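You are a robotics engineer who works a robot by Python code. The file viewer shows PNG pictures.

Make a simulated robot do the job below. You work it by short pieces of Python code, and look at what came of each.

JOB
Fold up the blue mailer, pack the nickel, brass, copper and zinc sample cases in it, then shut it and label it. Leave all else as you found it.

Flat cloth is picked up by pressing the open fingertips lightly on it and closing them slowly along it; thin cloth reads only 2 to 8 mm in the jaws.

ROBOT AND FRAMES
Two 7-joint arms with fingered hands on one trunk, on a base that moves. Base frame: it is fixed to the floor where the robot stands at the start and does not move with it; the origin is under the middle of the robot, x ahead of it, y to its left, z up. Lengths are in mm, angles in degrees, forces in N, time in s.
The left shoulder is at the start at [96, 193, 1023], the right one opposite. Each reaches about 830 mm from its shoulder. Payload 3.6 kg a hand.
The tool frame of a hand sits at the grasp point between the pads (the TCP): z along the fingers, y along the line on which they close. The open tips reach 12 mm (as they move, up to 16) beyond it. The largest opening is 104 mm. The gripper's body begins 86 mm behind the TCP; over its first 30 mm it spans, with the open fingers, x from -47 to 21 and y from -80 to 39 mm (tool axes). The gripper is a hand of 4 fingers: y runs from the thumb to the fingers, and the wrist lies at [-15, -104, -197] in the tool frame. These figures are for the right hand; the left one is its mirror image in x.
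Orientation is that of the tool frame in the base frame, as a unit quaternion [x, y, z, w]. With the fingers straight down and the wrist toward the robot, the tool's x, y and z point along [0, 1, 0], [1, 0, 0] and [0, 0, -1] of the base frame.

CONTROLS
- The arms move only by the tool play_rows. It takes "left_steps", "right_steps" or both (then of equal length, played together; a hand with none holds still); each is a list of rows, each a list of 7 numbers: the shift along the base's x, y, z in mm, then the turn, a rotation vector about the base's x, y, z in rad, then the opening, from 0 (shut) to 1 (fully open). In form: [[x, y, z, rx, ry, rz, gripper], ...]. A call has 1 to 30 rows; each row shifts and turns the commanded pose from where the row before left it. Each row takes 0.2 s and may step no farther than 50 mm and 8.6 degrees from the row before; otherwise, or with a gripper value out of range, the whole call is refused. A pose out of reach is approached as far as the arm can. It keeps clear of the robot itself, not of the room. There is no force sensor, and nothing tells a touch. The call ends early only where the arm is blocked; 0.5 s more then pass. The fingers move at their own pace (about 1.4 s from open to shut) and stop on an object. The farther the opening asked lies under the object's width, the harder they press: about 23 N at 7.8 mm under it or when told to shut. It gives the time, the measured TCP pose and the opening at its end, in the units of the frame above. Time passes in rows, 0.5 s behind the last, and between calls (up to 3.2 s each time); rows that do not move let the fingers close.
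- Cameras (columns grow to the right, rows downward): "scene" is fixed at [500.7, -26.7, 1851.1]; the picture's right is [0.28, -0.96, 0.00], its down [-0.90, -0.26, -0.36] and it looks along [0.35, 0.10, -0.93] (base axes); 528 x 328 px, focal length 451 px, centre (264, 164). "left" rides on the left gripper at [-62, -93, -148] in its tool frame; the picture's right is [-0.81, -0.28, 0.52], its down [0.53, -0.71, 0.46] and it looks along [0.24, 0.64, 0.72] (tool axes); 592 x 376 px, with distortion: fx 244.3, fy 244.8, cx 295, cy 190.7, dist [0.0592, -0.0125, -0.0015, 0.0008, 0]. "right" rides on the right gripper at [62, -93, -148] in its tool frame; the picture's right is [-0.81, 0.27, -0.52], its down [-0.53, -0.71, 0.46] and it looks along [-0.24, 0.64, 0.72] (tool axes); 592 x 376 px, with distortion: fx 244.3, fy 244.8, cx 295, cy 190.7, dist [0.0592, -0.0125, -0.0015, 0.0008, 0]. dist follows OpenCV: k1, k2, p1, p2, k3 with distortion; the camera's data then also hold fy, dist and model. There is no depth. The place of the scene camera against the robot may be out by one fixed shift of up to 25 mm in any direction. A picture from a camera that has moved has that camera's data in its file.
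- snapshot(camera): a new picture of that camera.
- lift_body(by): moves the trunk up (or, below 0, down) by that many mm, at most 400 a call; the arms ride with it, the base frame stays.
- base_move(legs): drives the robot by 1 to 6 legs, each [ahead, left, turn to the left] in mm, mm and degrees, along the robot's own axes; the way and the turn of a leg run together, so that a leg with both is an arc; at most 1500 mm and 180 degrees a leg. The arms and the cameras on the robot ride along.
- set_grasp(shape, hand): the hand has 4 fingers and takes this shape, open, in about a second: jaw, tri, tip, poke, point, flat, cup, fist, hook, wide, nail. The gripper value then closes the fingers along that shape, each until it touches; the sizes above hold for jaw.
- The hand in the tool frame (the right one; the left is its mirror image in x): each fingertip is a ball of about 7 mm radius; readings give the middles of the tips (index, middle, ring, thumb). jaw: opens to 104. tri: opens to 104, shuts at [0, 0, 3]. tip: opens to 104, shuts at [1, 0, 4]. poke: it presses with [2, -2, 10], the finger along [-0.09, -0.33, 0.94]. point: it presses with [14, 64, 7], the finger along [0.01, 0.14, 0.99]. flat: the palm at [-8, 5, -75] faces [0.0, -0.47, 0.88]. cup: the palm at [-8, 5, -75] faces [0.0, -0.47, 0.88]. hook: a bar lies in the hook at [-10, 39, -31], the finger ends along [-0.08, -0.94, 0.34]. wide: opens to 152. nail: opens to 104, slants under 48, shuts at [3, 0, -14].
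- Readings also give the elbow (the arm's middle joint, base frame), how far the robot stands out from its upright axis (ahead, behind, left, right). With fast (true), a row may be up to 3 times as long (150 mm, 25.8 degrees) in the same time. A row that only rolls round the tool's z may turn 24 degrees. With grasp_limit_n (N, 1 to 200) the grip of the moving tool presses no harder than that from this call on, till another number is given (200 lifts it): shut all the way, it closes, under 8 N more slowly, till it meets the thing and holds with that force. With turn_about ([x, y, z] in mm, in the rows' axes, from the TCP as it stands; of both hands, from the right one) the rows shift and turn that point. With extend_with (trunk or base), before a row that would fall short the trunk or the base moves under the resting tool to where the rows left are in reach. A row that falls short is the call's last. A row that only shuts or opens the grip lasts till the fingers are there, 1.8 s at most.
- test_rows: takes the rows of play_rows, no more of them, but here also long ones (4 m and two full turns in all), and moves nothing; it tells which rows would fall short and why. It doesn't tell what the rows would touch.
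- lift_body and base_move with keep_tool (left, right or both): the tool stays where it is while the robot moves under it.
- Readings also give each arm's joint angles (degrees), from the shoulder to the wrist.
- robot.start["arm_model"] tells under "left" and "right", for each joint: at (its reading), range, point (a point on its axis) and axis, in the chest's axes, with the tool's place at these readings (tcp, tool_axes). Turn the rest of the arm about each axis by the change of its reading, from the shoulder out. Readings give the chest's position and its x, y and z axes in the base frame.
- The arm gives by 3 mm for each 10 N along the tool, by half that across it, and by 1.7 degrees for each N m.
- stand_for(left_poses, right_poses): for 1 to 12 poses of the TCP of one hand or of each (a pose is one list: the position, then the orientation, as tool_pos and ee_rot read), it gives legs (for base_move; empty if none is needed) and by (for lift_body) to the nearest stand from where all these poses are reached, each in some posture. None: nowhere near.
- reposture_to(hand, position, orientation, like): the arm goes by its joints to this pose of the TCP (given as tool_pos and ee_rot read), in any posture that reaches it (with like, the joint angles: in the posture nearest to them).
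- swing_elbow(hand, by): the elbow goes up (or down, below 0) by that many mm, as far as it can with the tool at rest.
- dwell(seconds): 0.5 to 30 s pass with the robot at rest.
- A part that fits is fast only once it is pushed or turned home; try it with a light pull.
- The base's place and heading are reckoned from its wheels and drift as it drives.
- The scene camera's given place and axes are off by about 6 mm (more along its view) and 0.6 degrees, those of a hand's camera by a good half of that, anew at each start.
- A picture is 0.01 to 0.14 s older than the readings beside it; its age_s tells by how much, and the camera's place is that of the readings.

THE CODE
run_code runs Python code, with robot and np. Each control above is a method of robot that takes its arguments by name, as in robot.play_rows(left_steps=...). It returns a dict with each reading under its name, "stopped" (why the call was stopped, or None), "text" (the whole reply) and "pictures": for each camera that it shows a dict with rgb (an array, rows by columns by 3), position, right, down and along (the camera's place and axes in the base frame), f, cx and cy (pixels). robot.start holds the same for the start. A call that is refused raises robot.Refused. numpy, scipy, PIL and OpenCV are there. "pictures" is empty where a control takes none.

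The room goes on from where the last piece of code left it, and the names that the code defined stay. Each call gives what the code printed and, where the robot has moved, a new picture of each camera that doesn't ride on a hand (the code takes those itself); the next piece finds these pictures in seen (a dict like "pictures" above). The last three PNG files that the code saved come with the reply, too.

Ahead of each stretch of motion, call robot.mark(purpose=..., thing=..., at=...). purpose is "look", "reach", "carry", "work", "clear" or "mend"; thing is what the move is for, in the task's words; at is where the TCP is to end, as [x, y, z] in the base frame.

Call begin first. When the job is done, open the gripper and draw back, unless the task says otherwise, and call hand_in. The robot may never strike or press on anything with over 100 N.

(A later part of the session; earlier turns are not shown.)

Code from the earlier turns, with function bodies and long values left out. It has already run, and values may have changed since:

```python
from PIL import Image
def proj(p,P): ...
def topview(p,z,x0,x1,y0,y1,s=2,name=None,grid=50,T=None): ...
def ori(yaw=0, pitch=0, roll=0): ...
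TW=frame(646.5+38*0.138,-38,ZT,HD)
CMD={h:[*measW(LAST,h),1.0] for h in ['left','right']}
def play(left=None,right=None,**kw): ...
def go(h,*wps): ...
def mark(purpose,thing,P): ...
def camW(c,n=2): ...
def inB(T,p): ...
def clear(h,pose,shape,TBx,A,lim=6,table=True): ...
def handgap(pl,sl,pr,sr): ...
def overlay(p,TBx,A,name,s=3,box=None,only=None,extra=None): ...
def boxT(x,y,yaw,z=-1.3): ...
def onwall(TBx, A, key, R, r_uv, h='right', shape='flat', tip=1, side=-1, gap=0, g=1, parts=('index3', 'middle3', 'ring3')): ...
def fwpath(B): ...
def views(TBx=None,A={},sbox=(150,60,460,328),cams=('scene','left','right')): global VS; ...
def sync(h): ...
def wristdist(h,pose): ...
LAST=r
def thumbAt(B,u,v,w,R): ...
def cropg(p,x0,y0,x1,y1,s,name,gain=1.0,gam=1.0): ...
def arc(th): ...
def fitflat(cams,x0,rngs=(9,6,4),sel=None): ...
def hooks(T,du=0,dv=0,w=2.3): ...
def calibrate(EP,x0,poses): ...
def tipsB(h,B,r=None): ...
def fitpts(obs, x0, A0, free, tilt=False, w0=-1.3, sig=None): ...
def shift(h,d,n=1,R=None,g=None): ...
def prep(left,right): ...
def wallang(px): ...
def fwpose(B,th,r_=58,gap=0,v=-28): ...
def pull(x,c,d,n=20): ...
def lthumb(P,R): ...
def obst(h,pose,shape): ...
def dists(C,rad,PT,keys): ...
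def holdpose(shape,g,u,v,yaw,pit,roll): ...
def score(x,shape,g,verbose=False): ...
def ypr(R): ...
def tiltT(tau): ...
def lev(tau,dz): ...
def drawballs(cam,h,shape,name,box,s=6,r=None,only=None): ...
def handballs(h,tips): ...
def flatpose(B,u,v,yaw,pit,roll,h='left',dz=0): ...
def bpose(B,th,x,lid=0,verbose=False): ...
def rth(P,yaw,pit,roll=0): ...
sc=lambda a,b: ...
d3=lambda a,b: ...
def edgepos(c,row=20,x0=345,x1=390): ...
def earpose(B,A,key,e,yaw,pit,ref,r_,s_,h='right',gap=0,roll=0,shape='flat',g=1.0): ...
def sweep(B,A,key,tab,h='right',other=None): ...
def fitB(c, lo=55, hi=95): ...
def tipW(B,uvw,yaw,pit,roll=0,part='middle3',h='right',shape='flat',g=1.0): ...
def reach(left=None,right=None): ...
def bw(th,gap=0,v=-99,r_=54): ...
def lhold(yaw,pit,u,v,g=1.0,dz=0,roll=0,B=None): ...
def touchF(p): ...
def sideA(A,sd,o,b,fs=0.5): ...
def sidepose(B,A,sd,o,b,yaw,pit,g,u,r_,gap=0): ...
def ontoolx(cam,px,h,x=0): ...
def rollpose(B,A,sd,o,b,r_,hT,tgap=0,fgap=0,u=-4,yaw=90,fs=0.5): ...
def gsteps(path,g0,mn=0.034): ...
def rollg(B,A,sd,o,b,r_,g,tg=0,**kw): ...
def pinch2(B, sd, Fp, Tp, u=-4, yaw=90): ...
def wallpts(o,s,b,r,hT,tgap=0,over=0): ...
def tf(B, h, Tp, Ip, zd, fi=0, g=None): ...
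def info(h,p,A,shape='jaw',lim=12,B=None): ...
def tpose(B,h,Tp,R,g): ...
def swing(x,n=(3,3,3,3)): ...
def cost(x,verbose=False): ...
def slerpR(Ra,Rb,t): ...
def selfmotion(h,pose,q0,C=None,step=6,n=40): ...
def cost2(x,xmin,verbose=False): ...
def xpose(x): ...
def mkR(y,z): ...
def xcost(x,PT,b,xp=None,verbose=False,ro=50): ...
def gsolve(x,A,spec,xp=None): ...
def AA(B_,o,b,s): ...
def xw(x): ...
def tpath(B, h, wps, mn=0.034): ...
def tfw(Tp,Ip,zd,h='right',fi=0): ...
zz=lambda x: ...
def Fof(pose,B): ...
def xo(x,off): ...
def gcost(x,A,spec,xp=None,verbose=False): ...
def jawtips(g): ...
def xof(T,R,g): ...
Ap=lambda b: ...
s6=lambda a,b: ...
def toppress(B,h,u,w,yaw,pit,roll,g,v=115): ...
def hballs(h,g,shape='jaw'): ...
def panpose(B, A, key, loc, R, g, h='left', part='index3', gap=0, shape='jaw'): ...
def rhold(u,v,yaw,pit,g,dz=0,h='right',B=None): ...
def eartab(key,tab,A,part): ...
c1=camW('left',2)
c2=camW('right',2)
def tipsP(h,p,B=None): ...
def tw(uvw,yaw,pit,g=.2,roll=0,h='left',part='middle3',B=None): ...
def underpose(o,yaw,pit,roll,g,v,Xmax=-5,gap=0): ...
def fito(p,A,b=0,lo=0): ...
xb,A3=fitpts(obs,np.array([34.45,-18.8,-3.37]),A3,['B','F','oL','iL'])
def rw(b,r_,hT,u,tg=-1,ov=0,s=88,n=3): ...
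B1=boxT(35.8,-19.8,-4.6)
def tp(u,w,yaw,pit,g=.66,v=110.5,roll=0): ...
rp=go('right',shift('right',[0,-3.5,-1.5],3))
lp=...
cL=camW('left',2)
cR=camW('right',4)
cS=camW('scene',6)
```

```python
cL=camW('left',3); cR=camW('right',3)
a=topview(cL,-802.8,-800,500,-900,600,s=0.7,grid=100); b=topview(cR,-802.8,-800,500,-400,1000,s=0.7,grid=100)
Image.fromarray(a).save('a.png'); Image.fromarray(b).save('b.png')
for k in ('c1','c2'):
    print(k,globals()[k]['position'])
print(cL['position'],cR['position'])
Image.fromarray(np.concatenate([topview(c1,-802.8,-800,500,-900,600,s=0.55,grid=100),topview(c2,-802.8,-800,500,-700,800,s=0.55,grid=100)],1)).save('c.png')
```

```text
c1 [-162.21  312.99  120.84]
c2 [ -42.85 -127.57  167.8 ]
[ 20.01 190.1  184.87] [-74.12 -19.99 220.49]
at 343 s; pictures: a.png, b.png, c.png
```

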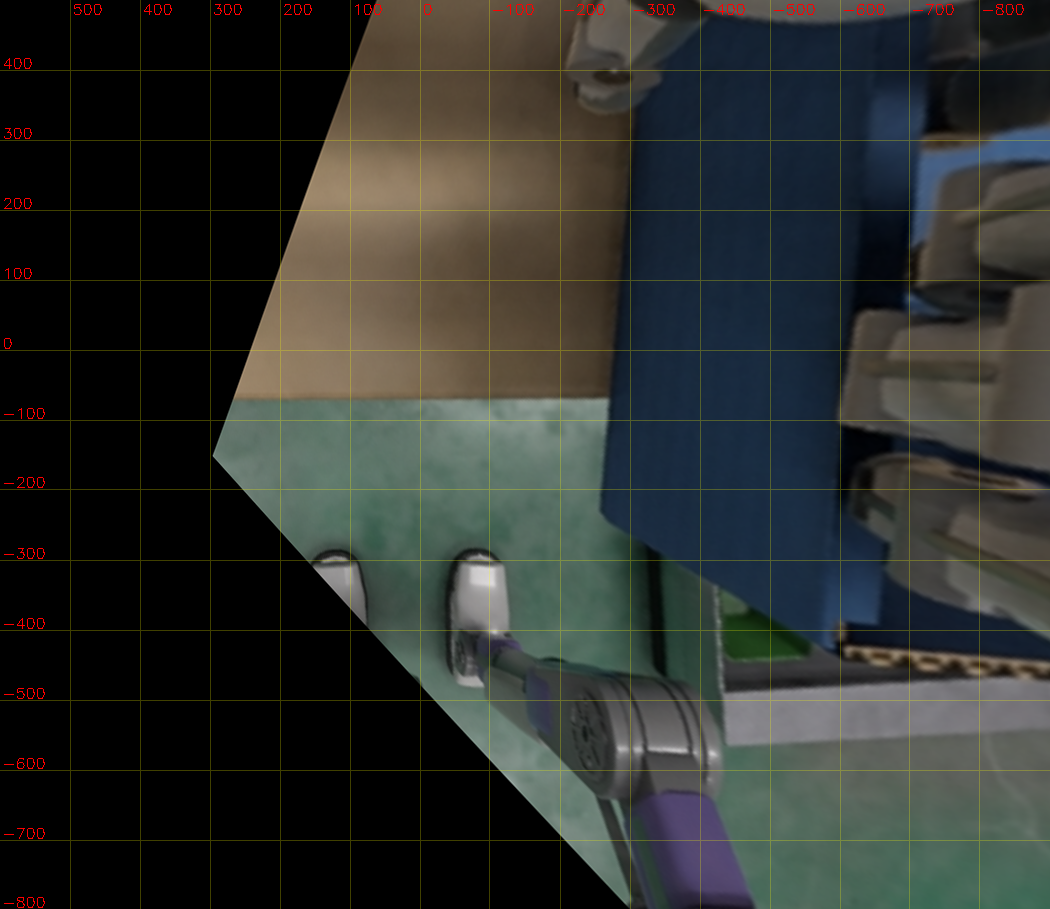

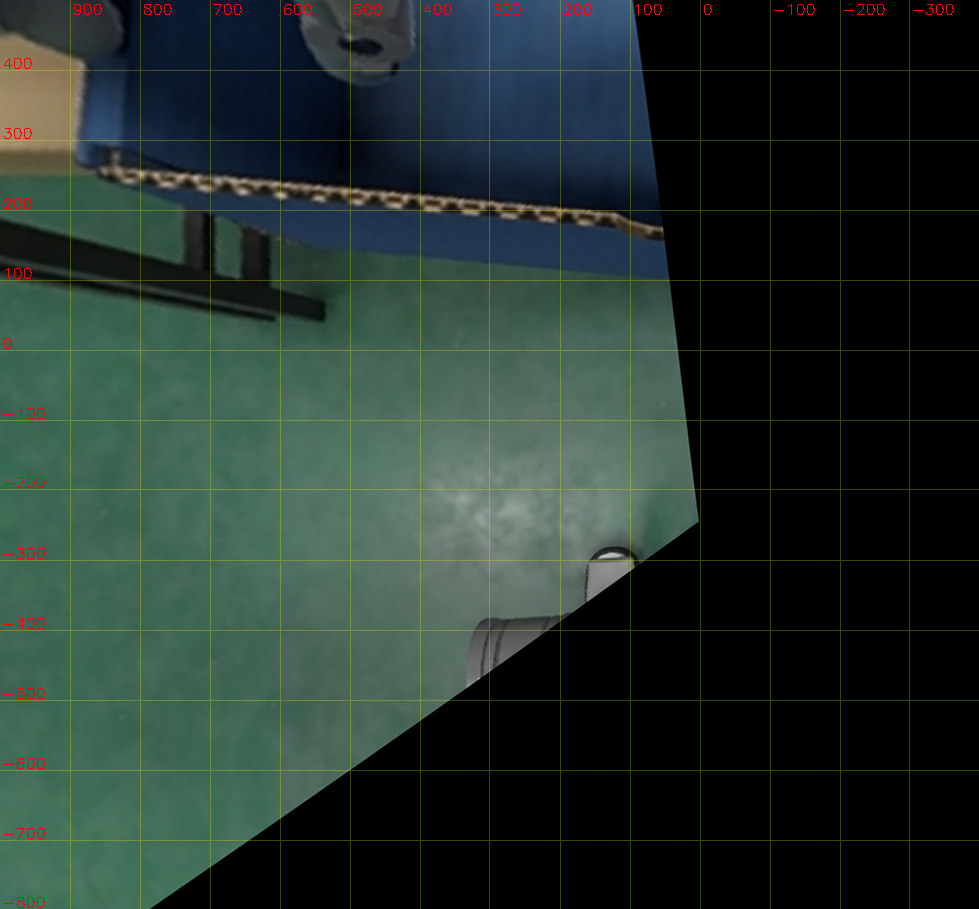

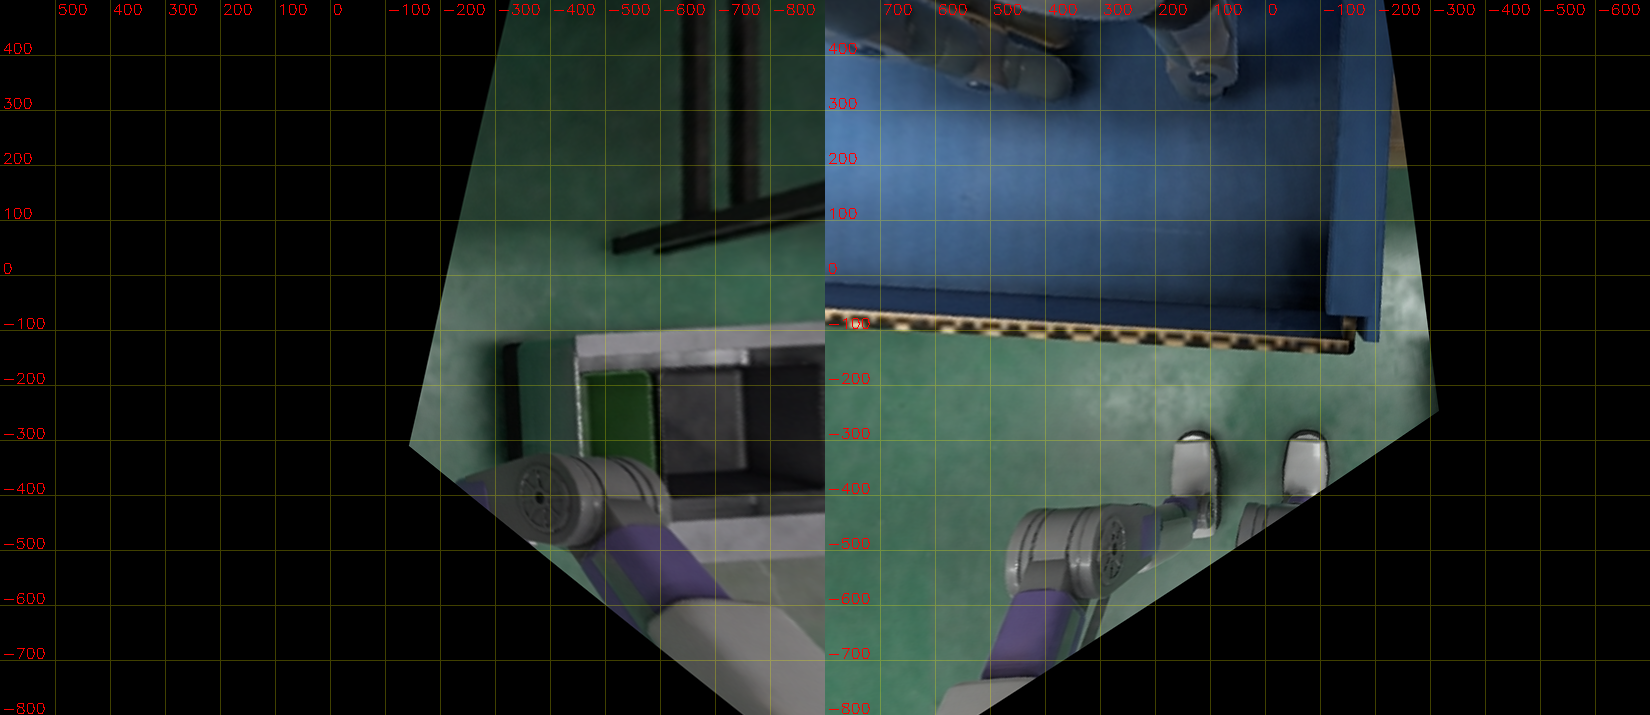

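```python
B1=boxT(38.5,-18.8,-4.6)
rp=go('right',shift('right',[0,0,12],2),shift('right',[0,-12,42],2),(np.array([8,-90,135.]),ori(78,2),0.7,4),(np.array([18,-243,130.]),ori(72,0),1.0,5))
rp=gsteps(rp,CMD['right'][2])
print([round(handgap(CMD['left'],'jaw',p,'jaw')[0]) for p in rp],[(k,clear('right',p,'jaw',B1,A3,lim=10)) for k,p in enumerate(rp) if clear('right',p,'jaw',B1,A3,lim=10)])
t=reach(right=rp); print(t)
if t.startswith('every'):
    mark('clear','left side wall of the blue mailer',rp[-1][0])
    r=play(right=rp); views(B1,A3)
    cS=camW('scene',5); cropg(cS,225,190,375,305,9,'a.png',gain=1.6,gam=0.8)
```

```text
[6, 7, 8, 9, 10, 32, 69, 99, 126, 155, 184, 207, 221] [(0, {'eFL': (0.8, 'index3', 'out'), 'oL': (-0.6, 'index3', 'in'), 'sL': (-5.0, 'index3', 'out'), 'iL': (-3.6, 'middle3', 'out')}), (1, {'eFL': (8.8, 'index3', 'out'), 'oL': (5.8, 'index3', 'in'), 'sL': (3.0, 'middle3', 'out'), 'iL': (4.4, 'middle3', 'out')})]
every row is in reach
t 345.9 stopped: None chest [325.5, -60.5, 1194.4]
right W [  18.56 -244.32  127.52] err [ 0.56 -1.32 -2.48] [ 0.   -0.   -0.06] w 103.9 q [32.5, 62.7, 0.7, 118.1, -85.7, 81.5, 136.5] 
   tips [[5.5, 58.7, 2.9], [-10.7, 59.3, 4.3], [-27.7, 58.8, -0.6], [-0.2, -59.7, 2.5]]
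at 346 s; pictures: scene, b.png, c.png, a.png
```

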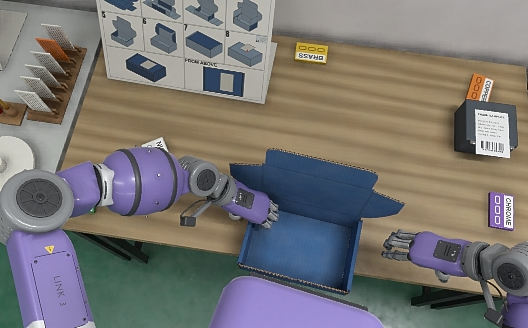

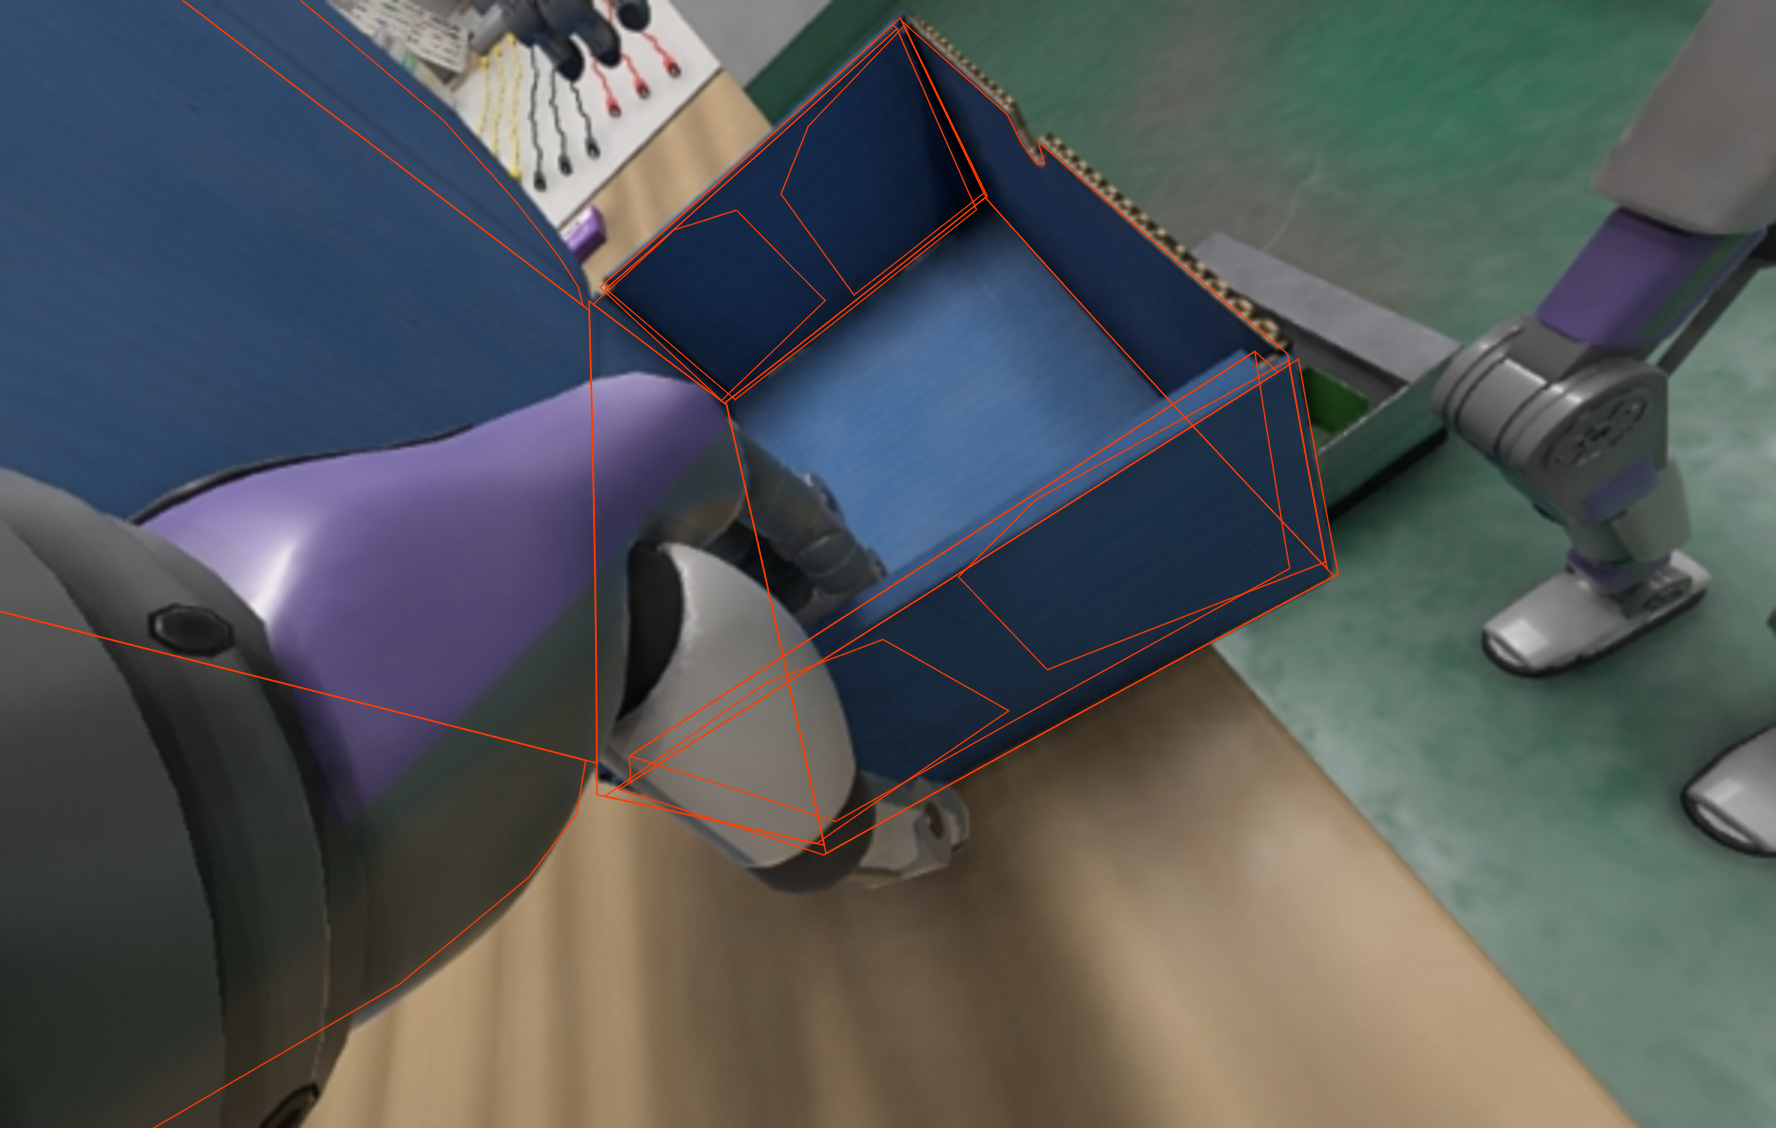

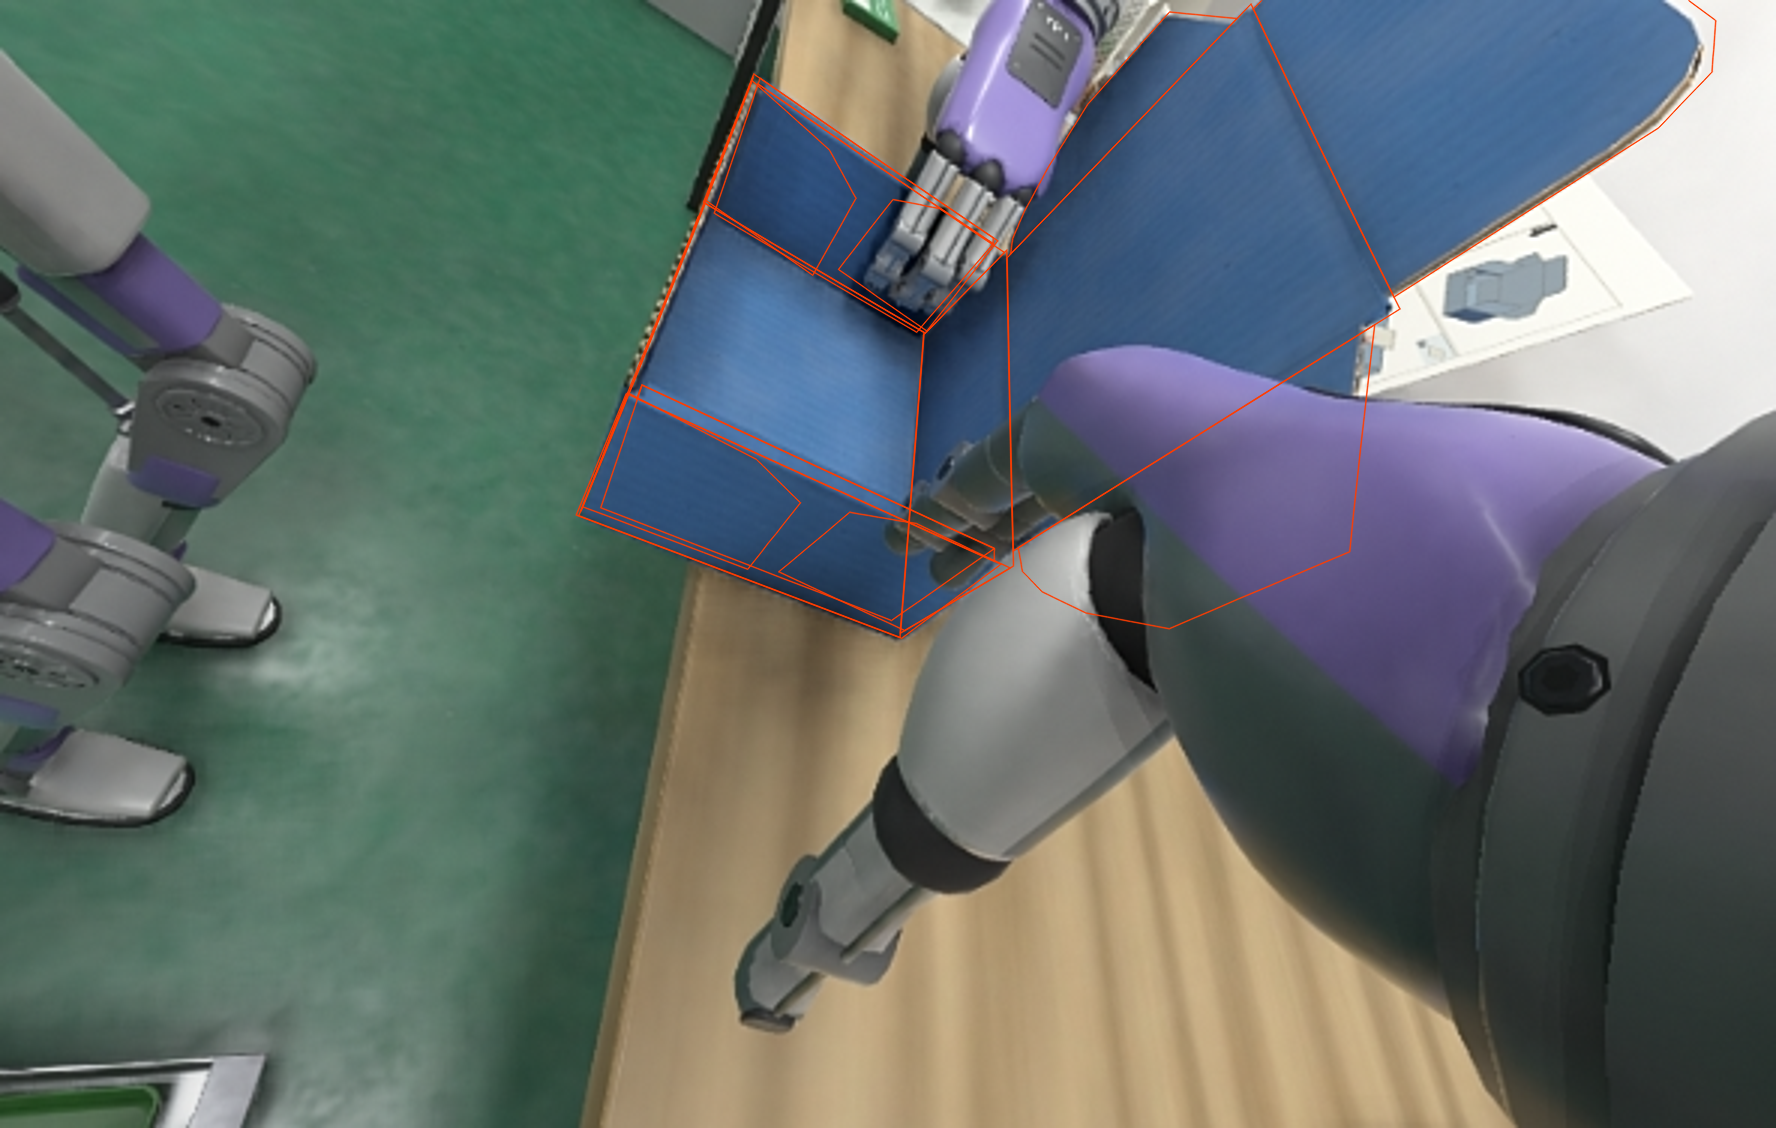

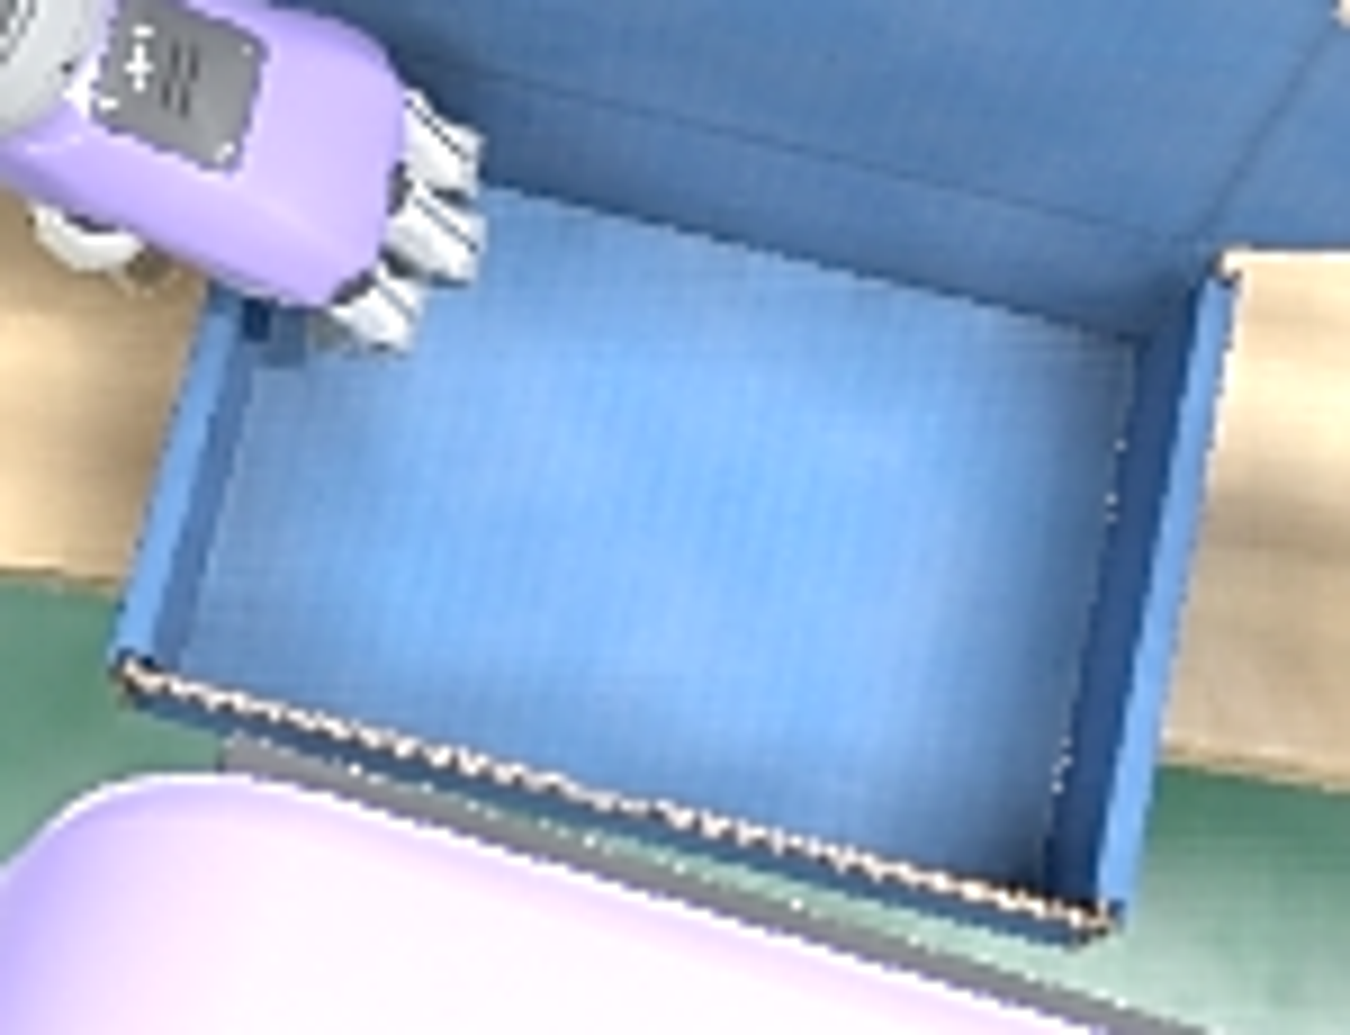

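```python
cL=camW('left',12); cR=camW('right',12); cS=camW('scene',12)
cropg(cL,230,50,340,145,12,'a.png',gain=2.2,gam=0.7); cropg(cR,225,50,320,125,13,'b.png',gain=1.8,gam=0.7)
for sg in (1,-1):
    for u in (41,-41):
        P=[inB(B1,[u+du,sg*109.5,0.5]) for du in (-10,10)]; print(sg,u,proj(cL,P).round(1).tolist(),proj(cR,P).round(1).tolist())
cropg(cS,335,220,370,295,14,'c.png',gain=1.7,gam=0.8)
```

```text
1 41 [[315.0, 250.0], [296.3, 260.7]] [[287.7, 101.9], [296.5, 107.0]]
1 -41 [[402.5, 201.0], [379.2, 213.9]] [[248.0, 78.7], [258.3, 84.7]]
-1 41 [[266.8, 118.4], [256.1, 126.7]] [[272.9, 196.0], [285.1, 200.8]]
-1 -41 [[314.0, 81.4], [301.9, 91.0]] [[216.4, 173.9], [231.3, 179.8]]
at 346 s; pictures: a.png, b.png, c.png
```

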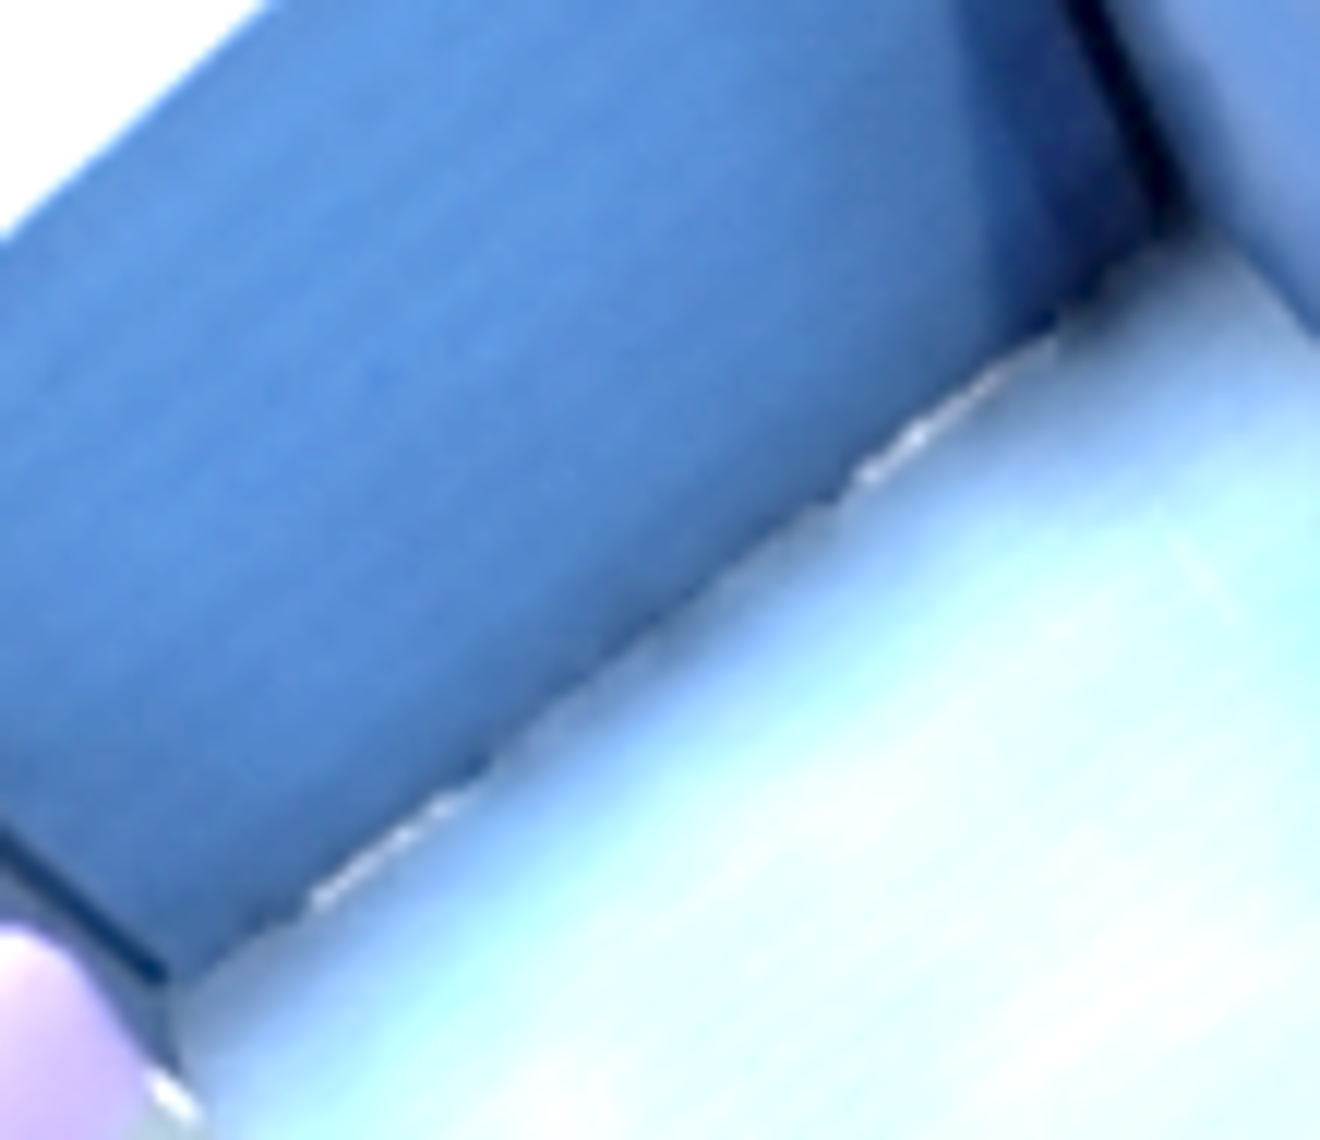

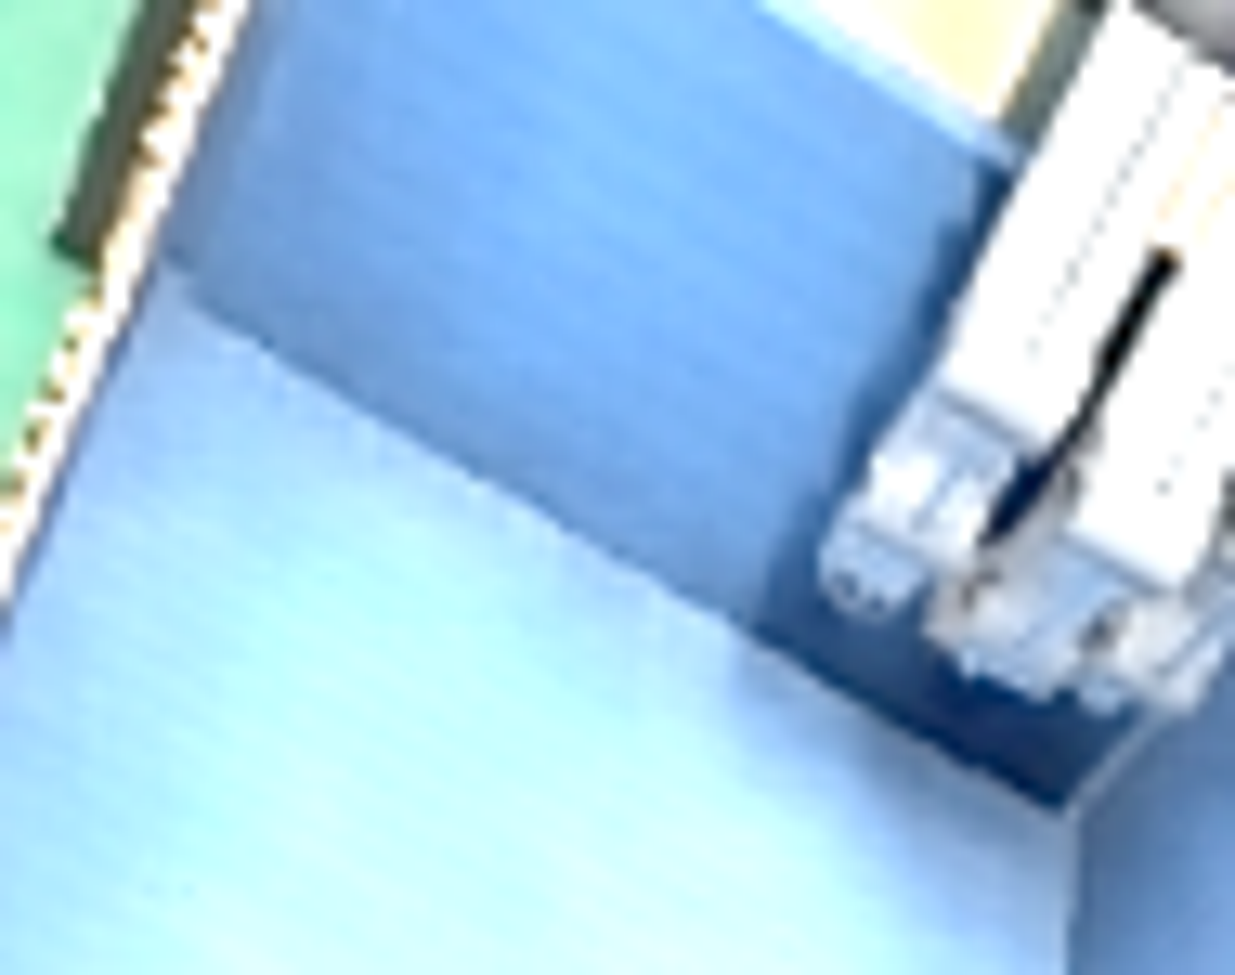

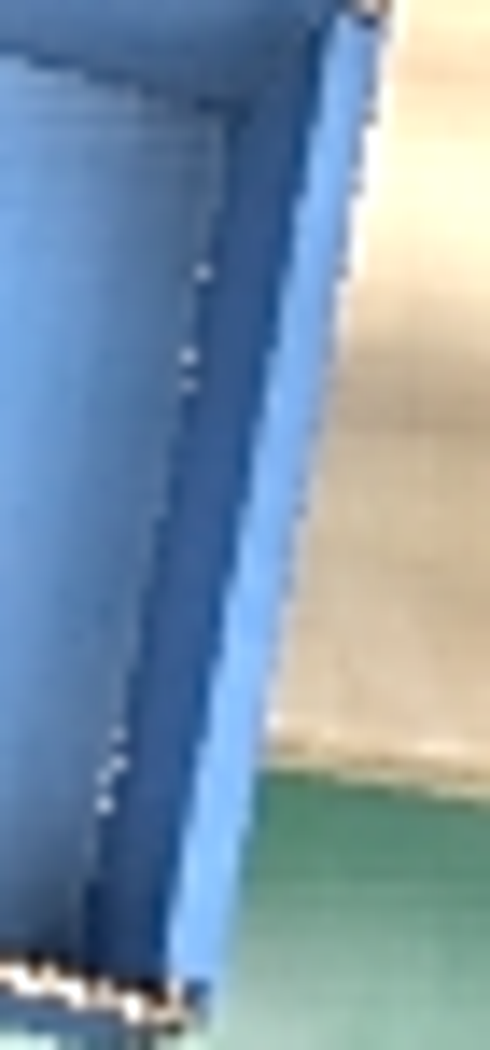

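```python
A3.update(eFL=90,eBL=90)
hov=tp(2,93,86,4,.34,v=-114.5); prs=tp(2,76,86,4,.34,v=-114.0)
rp=gsteps(go('right',(*tp(0,108,82,3,.45,v=-128),5),(*hov,3)),CMD['right'][2]); rp[-1]=hov
print([(k,clear('right',p,'jaw',B1,A3,lim=8)) for k,p in enumerate(rp) if clear('right',p,'jaw',B1,A3,lim=8)])
t=reach(right=rp+[prs]); print(t)
if t.startswith('every'):
    mark('reach','top of the right side wall',rp[-1][0])
    r=play(right=rp); print('R',tipsB('right',B1).round(1))
    cL=camW('left',2); cR=camW('right',2)
    overlay(cL,B1,A3,'a.png',s=7,box=(180,0,340,140)); overlay(cR,B1,A3,'b.png',s=5,box=(180,130,420,340))
```

```text
[(7, {'sR': (6.8, 'middle3', 'out')})]
every row is in reach
t 348.0 stopped: None chest [325.6, -60.5, 1194.4]
right W [  14.78 -153.86   94.22] err [-1.97  2.42  0.24] [ 0.25  0.   -0.4 ] w 35.5 q [40.5, 52.4, -14.3, 120.6, -92.4, 80.0, 136.4] 
   tips [[5.1, 23.4, 4.0], [-11.1, 24.6, 3.4], [-28.3, 24.8, -0.8], [0.1, -24.4, 3.2]]
R [[ -16.1 -112.6   93.3]
 [   0.2 -112.7   93.9]
 [  17.3 -114.1   98.1]
 [ -14.8 -160.5   90.5]]
at 348 s; pictures: scene, a.png, b.png
```

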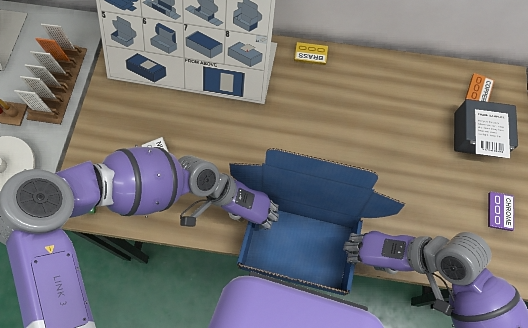

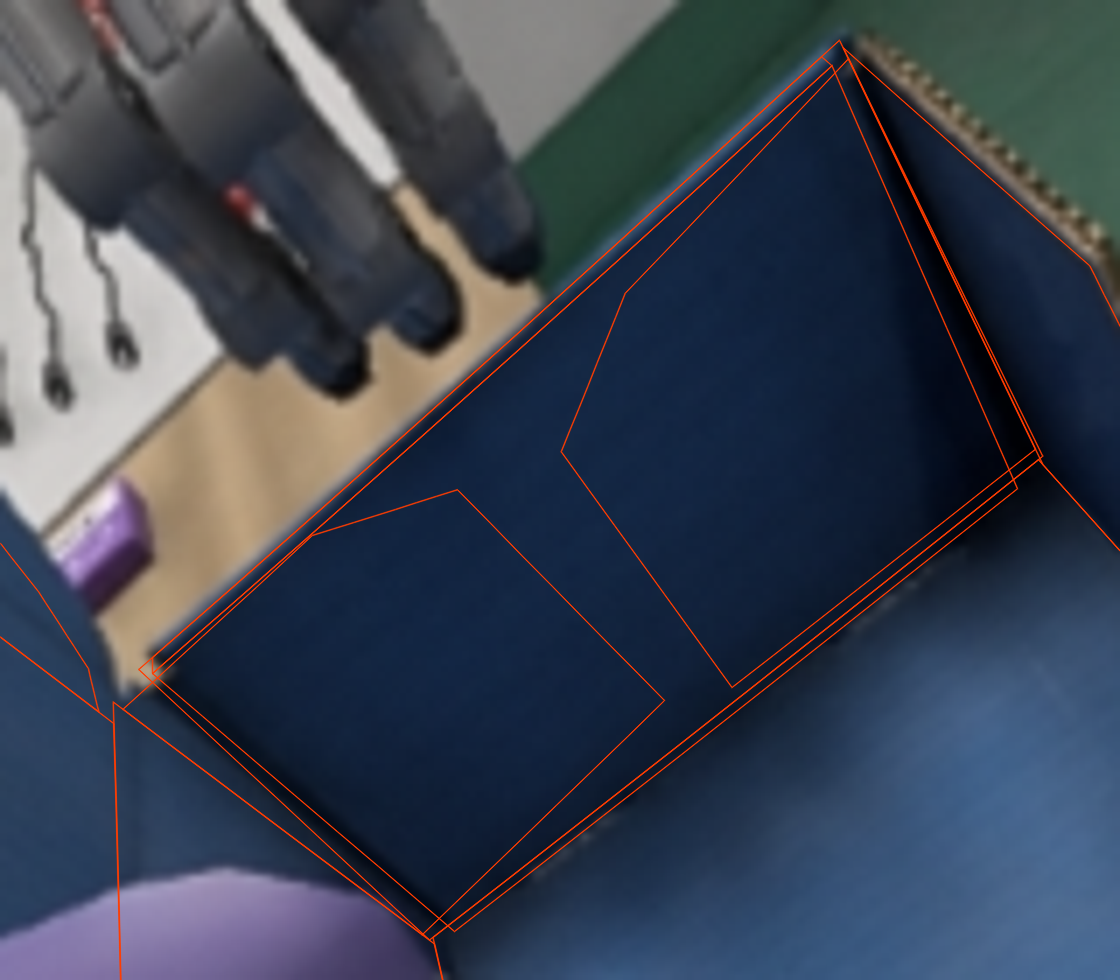

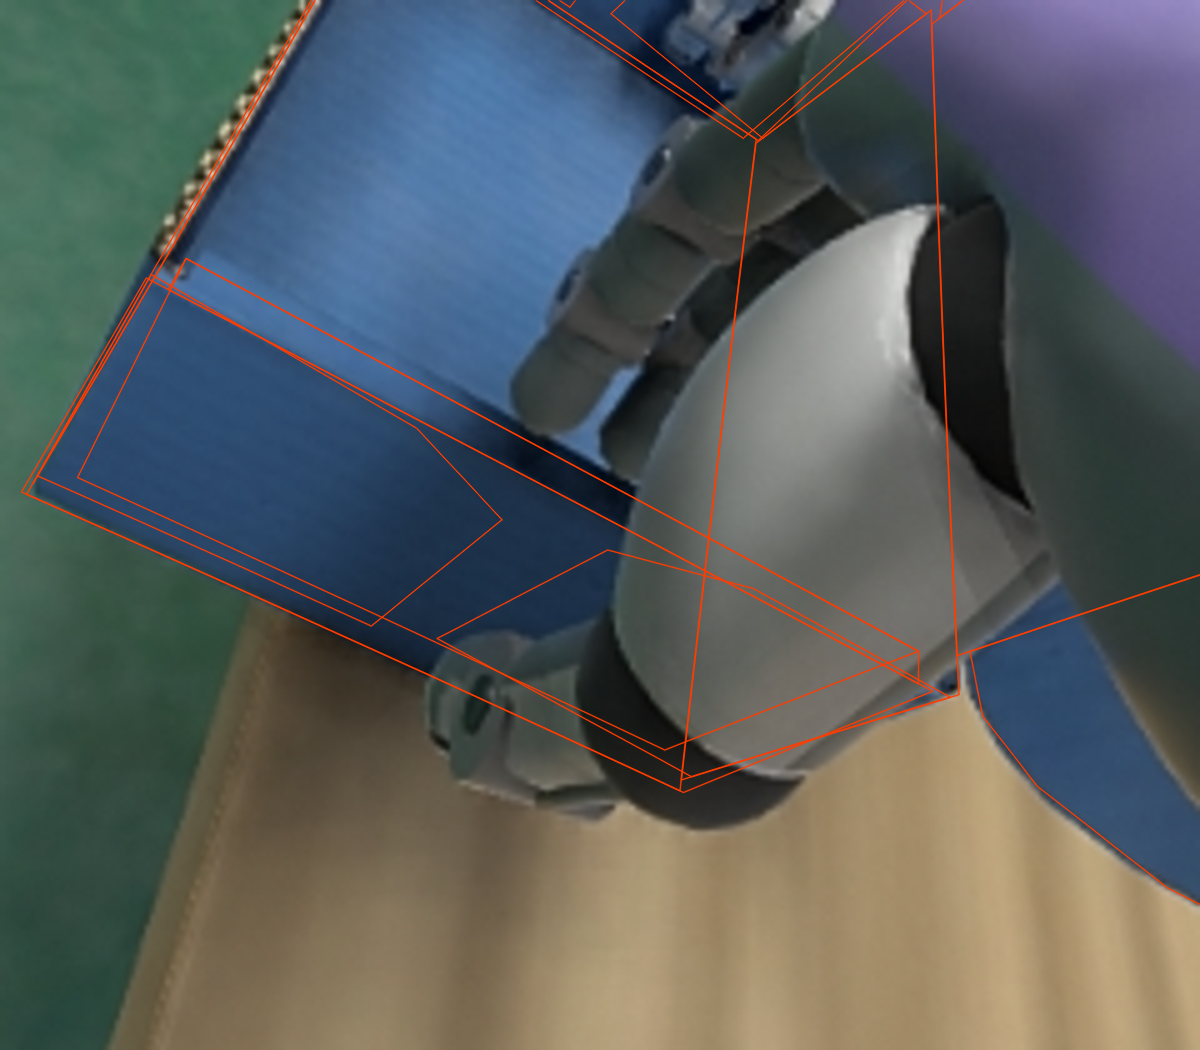

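```python
rp=go('right',shift('right',[0,-0.5,-6],2),shift('right',[0,-3.2,-18],4))
mark('work','top of the right side wall (press the tabs home)',rp[-1][0])
r=play(right=rp); print('R',tipsB('right',B1).round(1))
cL=camW('left',8); cS=camW('scene',1); print('B',fitB(cS,55,99)); cR=camW('right',2)
cropg(cL,230,50,340,145,10,'a.png',gain=2.2,gam=0.7); cropg(cR,190,150,350,290,7,'b.png',gain=1.5,gam=0.8)
```

```text
t 349.4 stopped: None chest [324.9, -58.9, 1194.6]
right W [  15.33 -156.46   85.62] err [-1.42  3.02  9.64] [ 1.43 -0.63 -0.41] w 35.8 q [38.8, 52.2, -13.7, 119.2, -92.0, 78.3, 133.7] 
   tips [[5.6, 24.0, 2.8], [-11.1, 23.6, 2.9], [-28.3, 24.8, -0.8], [0.5, -25.9, 3.3]]
R [[ -15.8 -114.6   86.4]
 [   0.8 -116.2   86.4]
 [  18.  -116.7   90.3]
 [ -14.5 -164.4   81.2]]
B 85.0
at 349 s; pictures: scene, a.png, b.png
```

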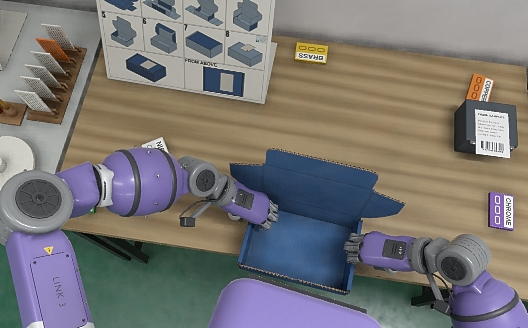

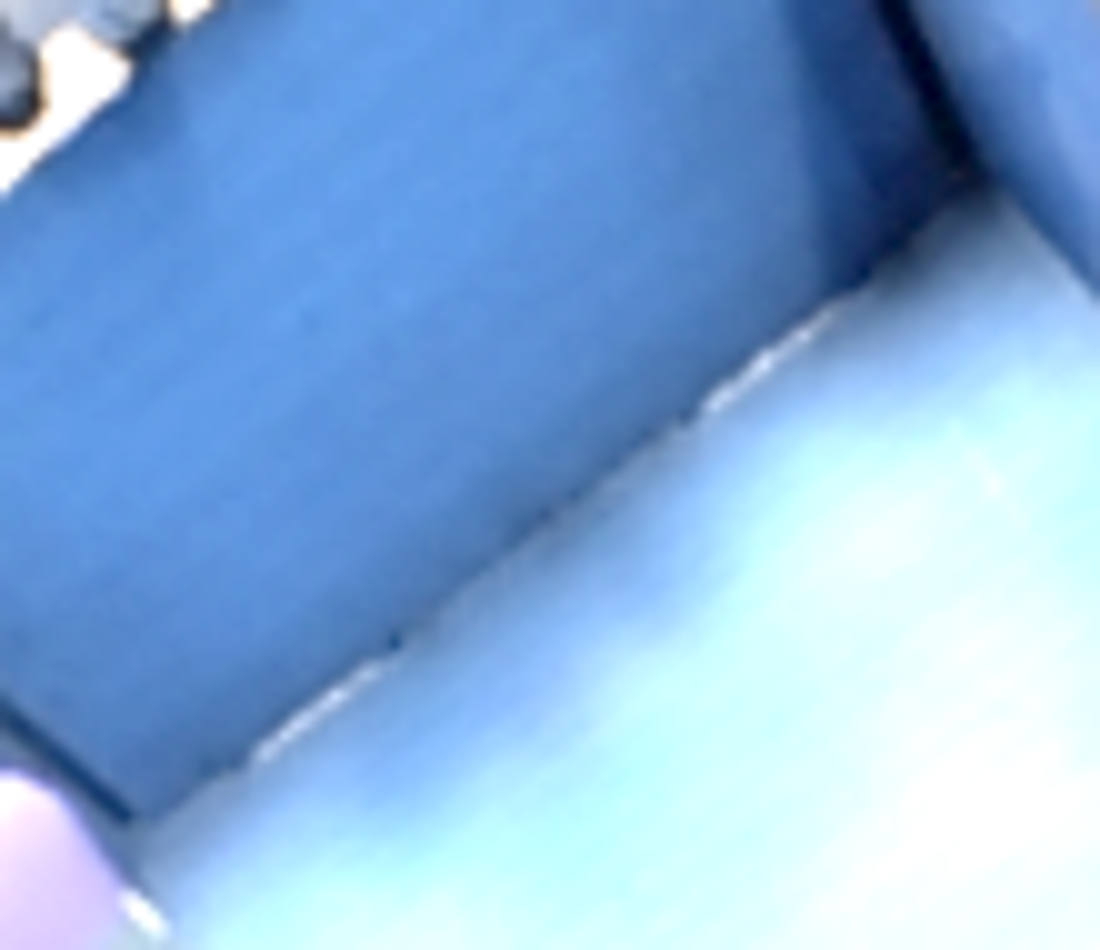

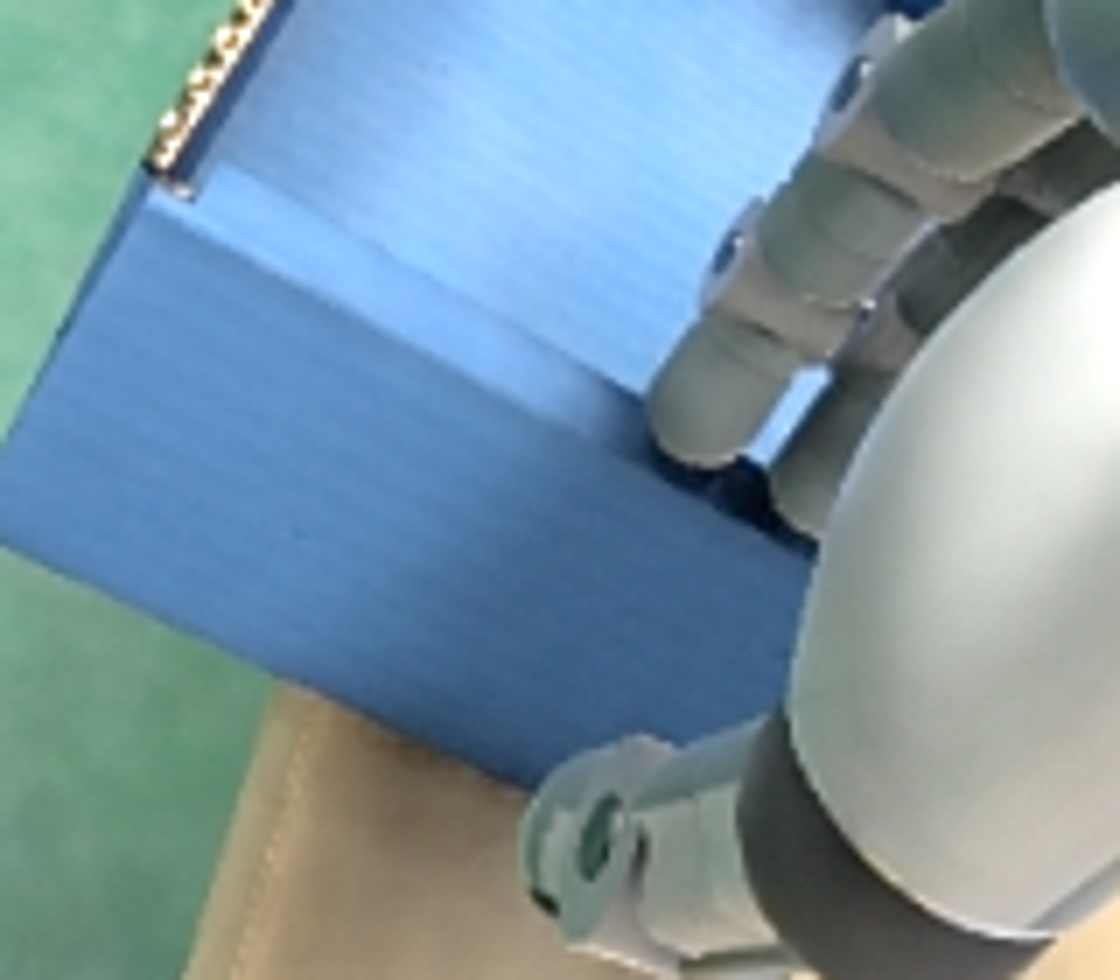

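```python
w_before=cL
rp=go('right',shift('right',[0,2.5,5],2),shift('right',[0,5,-2.5],4))
r=play(right=rp); print('R',tipsB('right',B1).round(1))
cL=camW('left',8); cS=camW('scene',1); print('B',fitB(cS,55,99)); cR=camW('right',2)
cropg(cL,230,50,340,145,10,'a.png',gain=2.2,gam=0.7); cropg(cR,190,150,350,290,7,'b.png',gain=1.5,gam=0.8)
```

```text
t 351.0 stopped: None chest [324.6, -59.4, 1194.5]
right W [  16.1  -153.84   86.02] err [-0.65  0.64 12.54] [ 1.83 -1.03 -0.42] w 33.2 q [38.7, 51.9, -13.8, 119.5, -92.3, 77.8, 133.8] 
   tips [[6.4, 23.2, 4.1], [-10.7, 22.8, 2.7], [-28.3, 24.8, -0.8], [0.5, -25.9, 3.3]]
R [[ -16.  -112.5   85.6]
 [   0.9 -114.3   87.1]
 [  18.6 -114.1   91.1]
 [ -13.9 -161.7   81.3]]
B 85.0
at 351 s; pictures: scene, a.png, b.png
```

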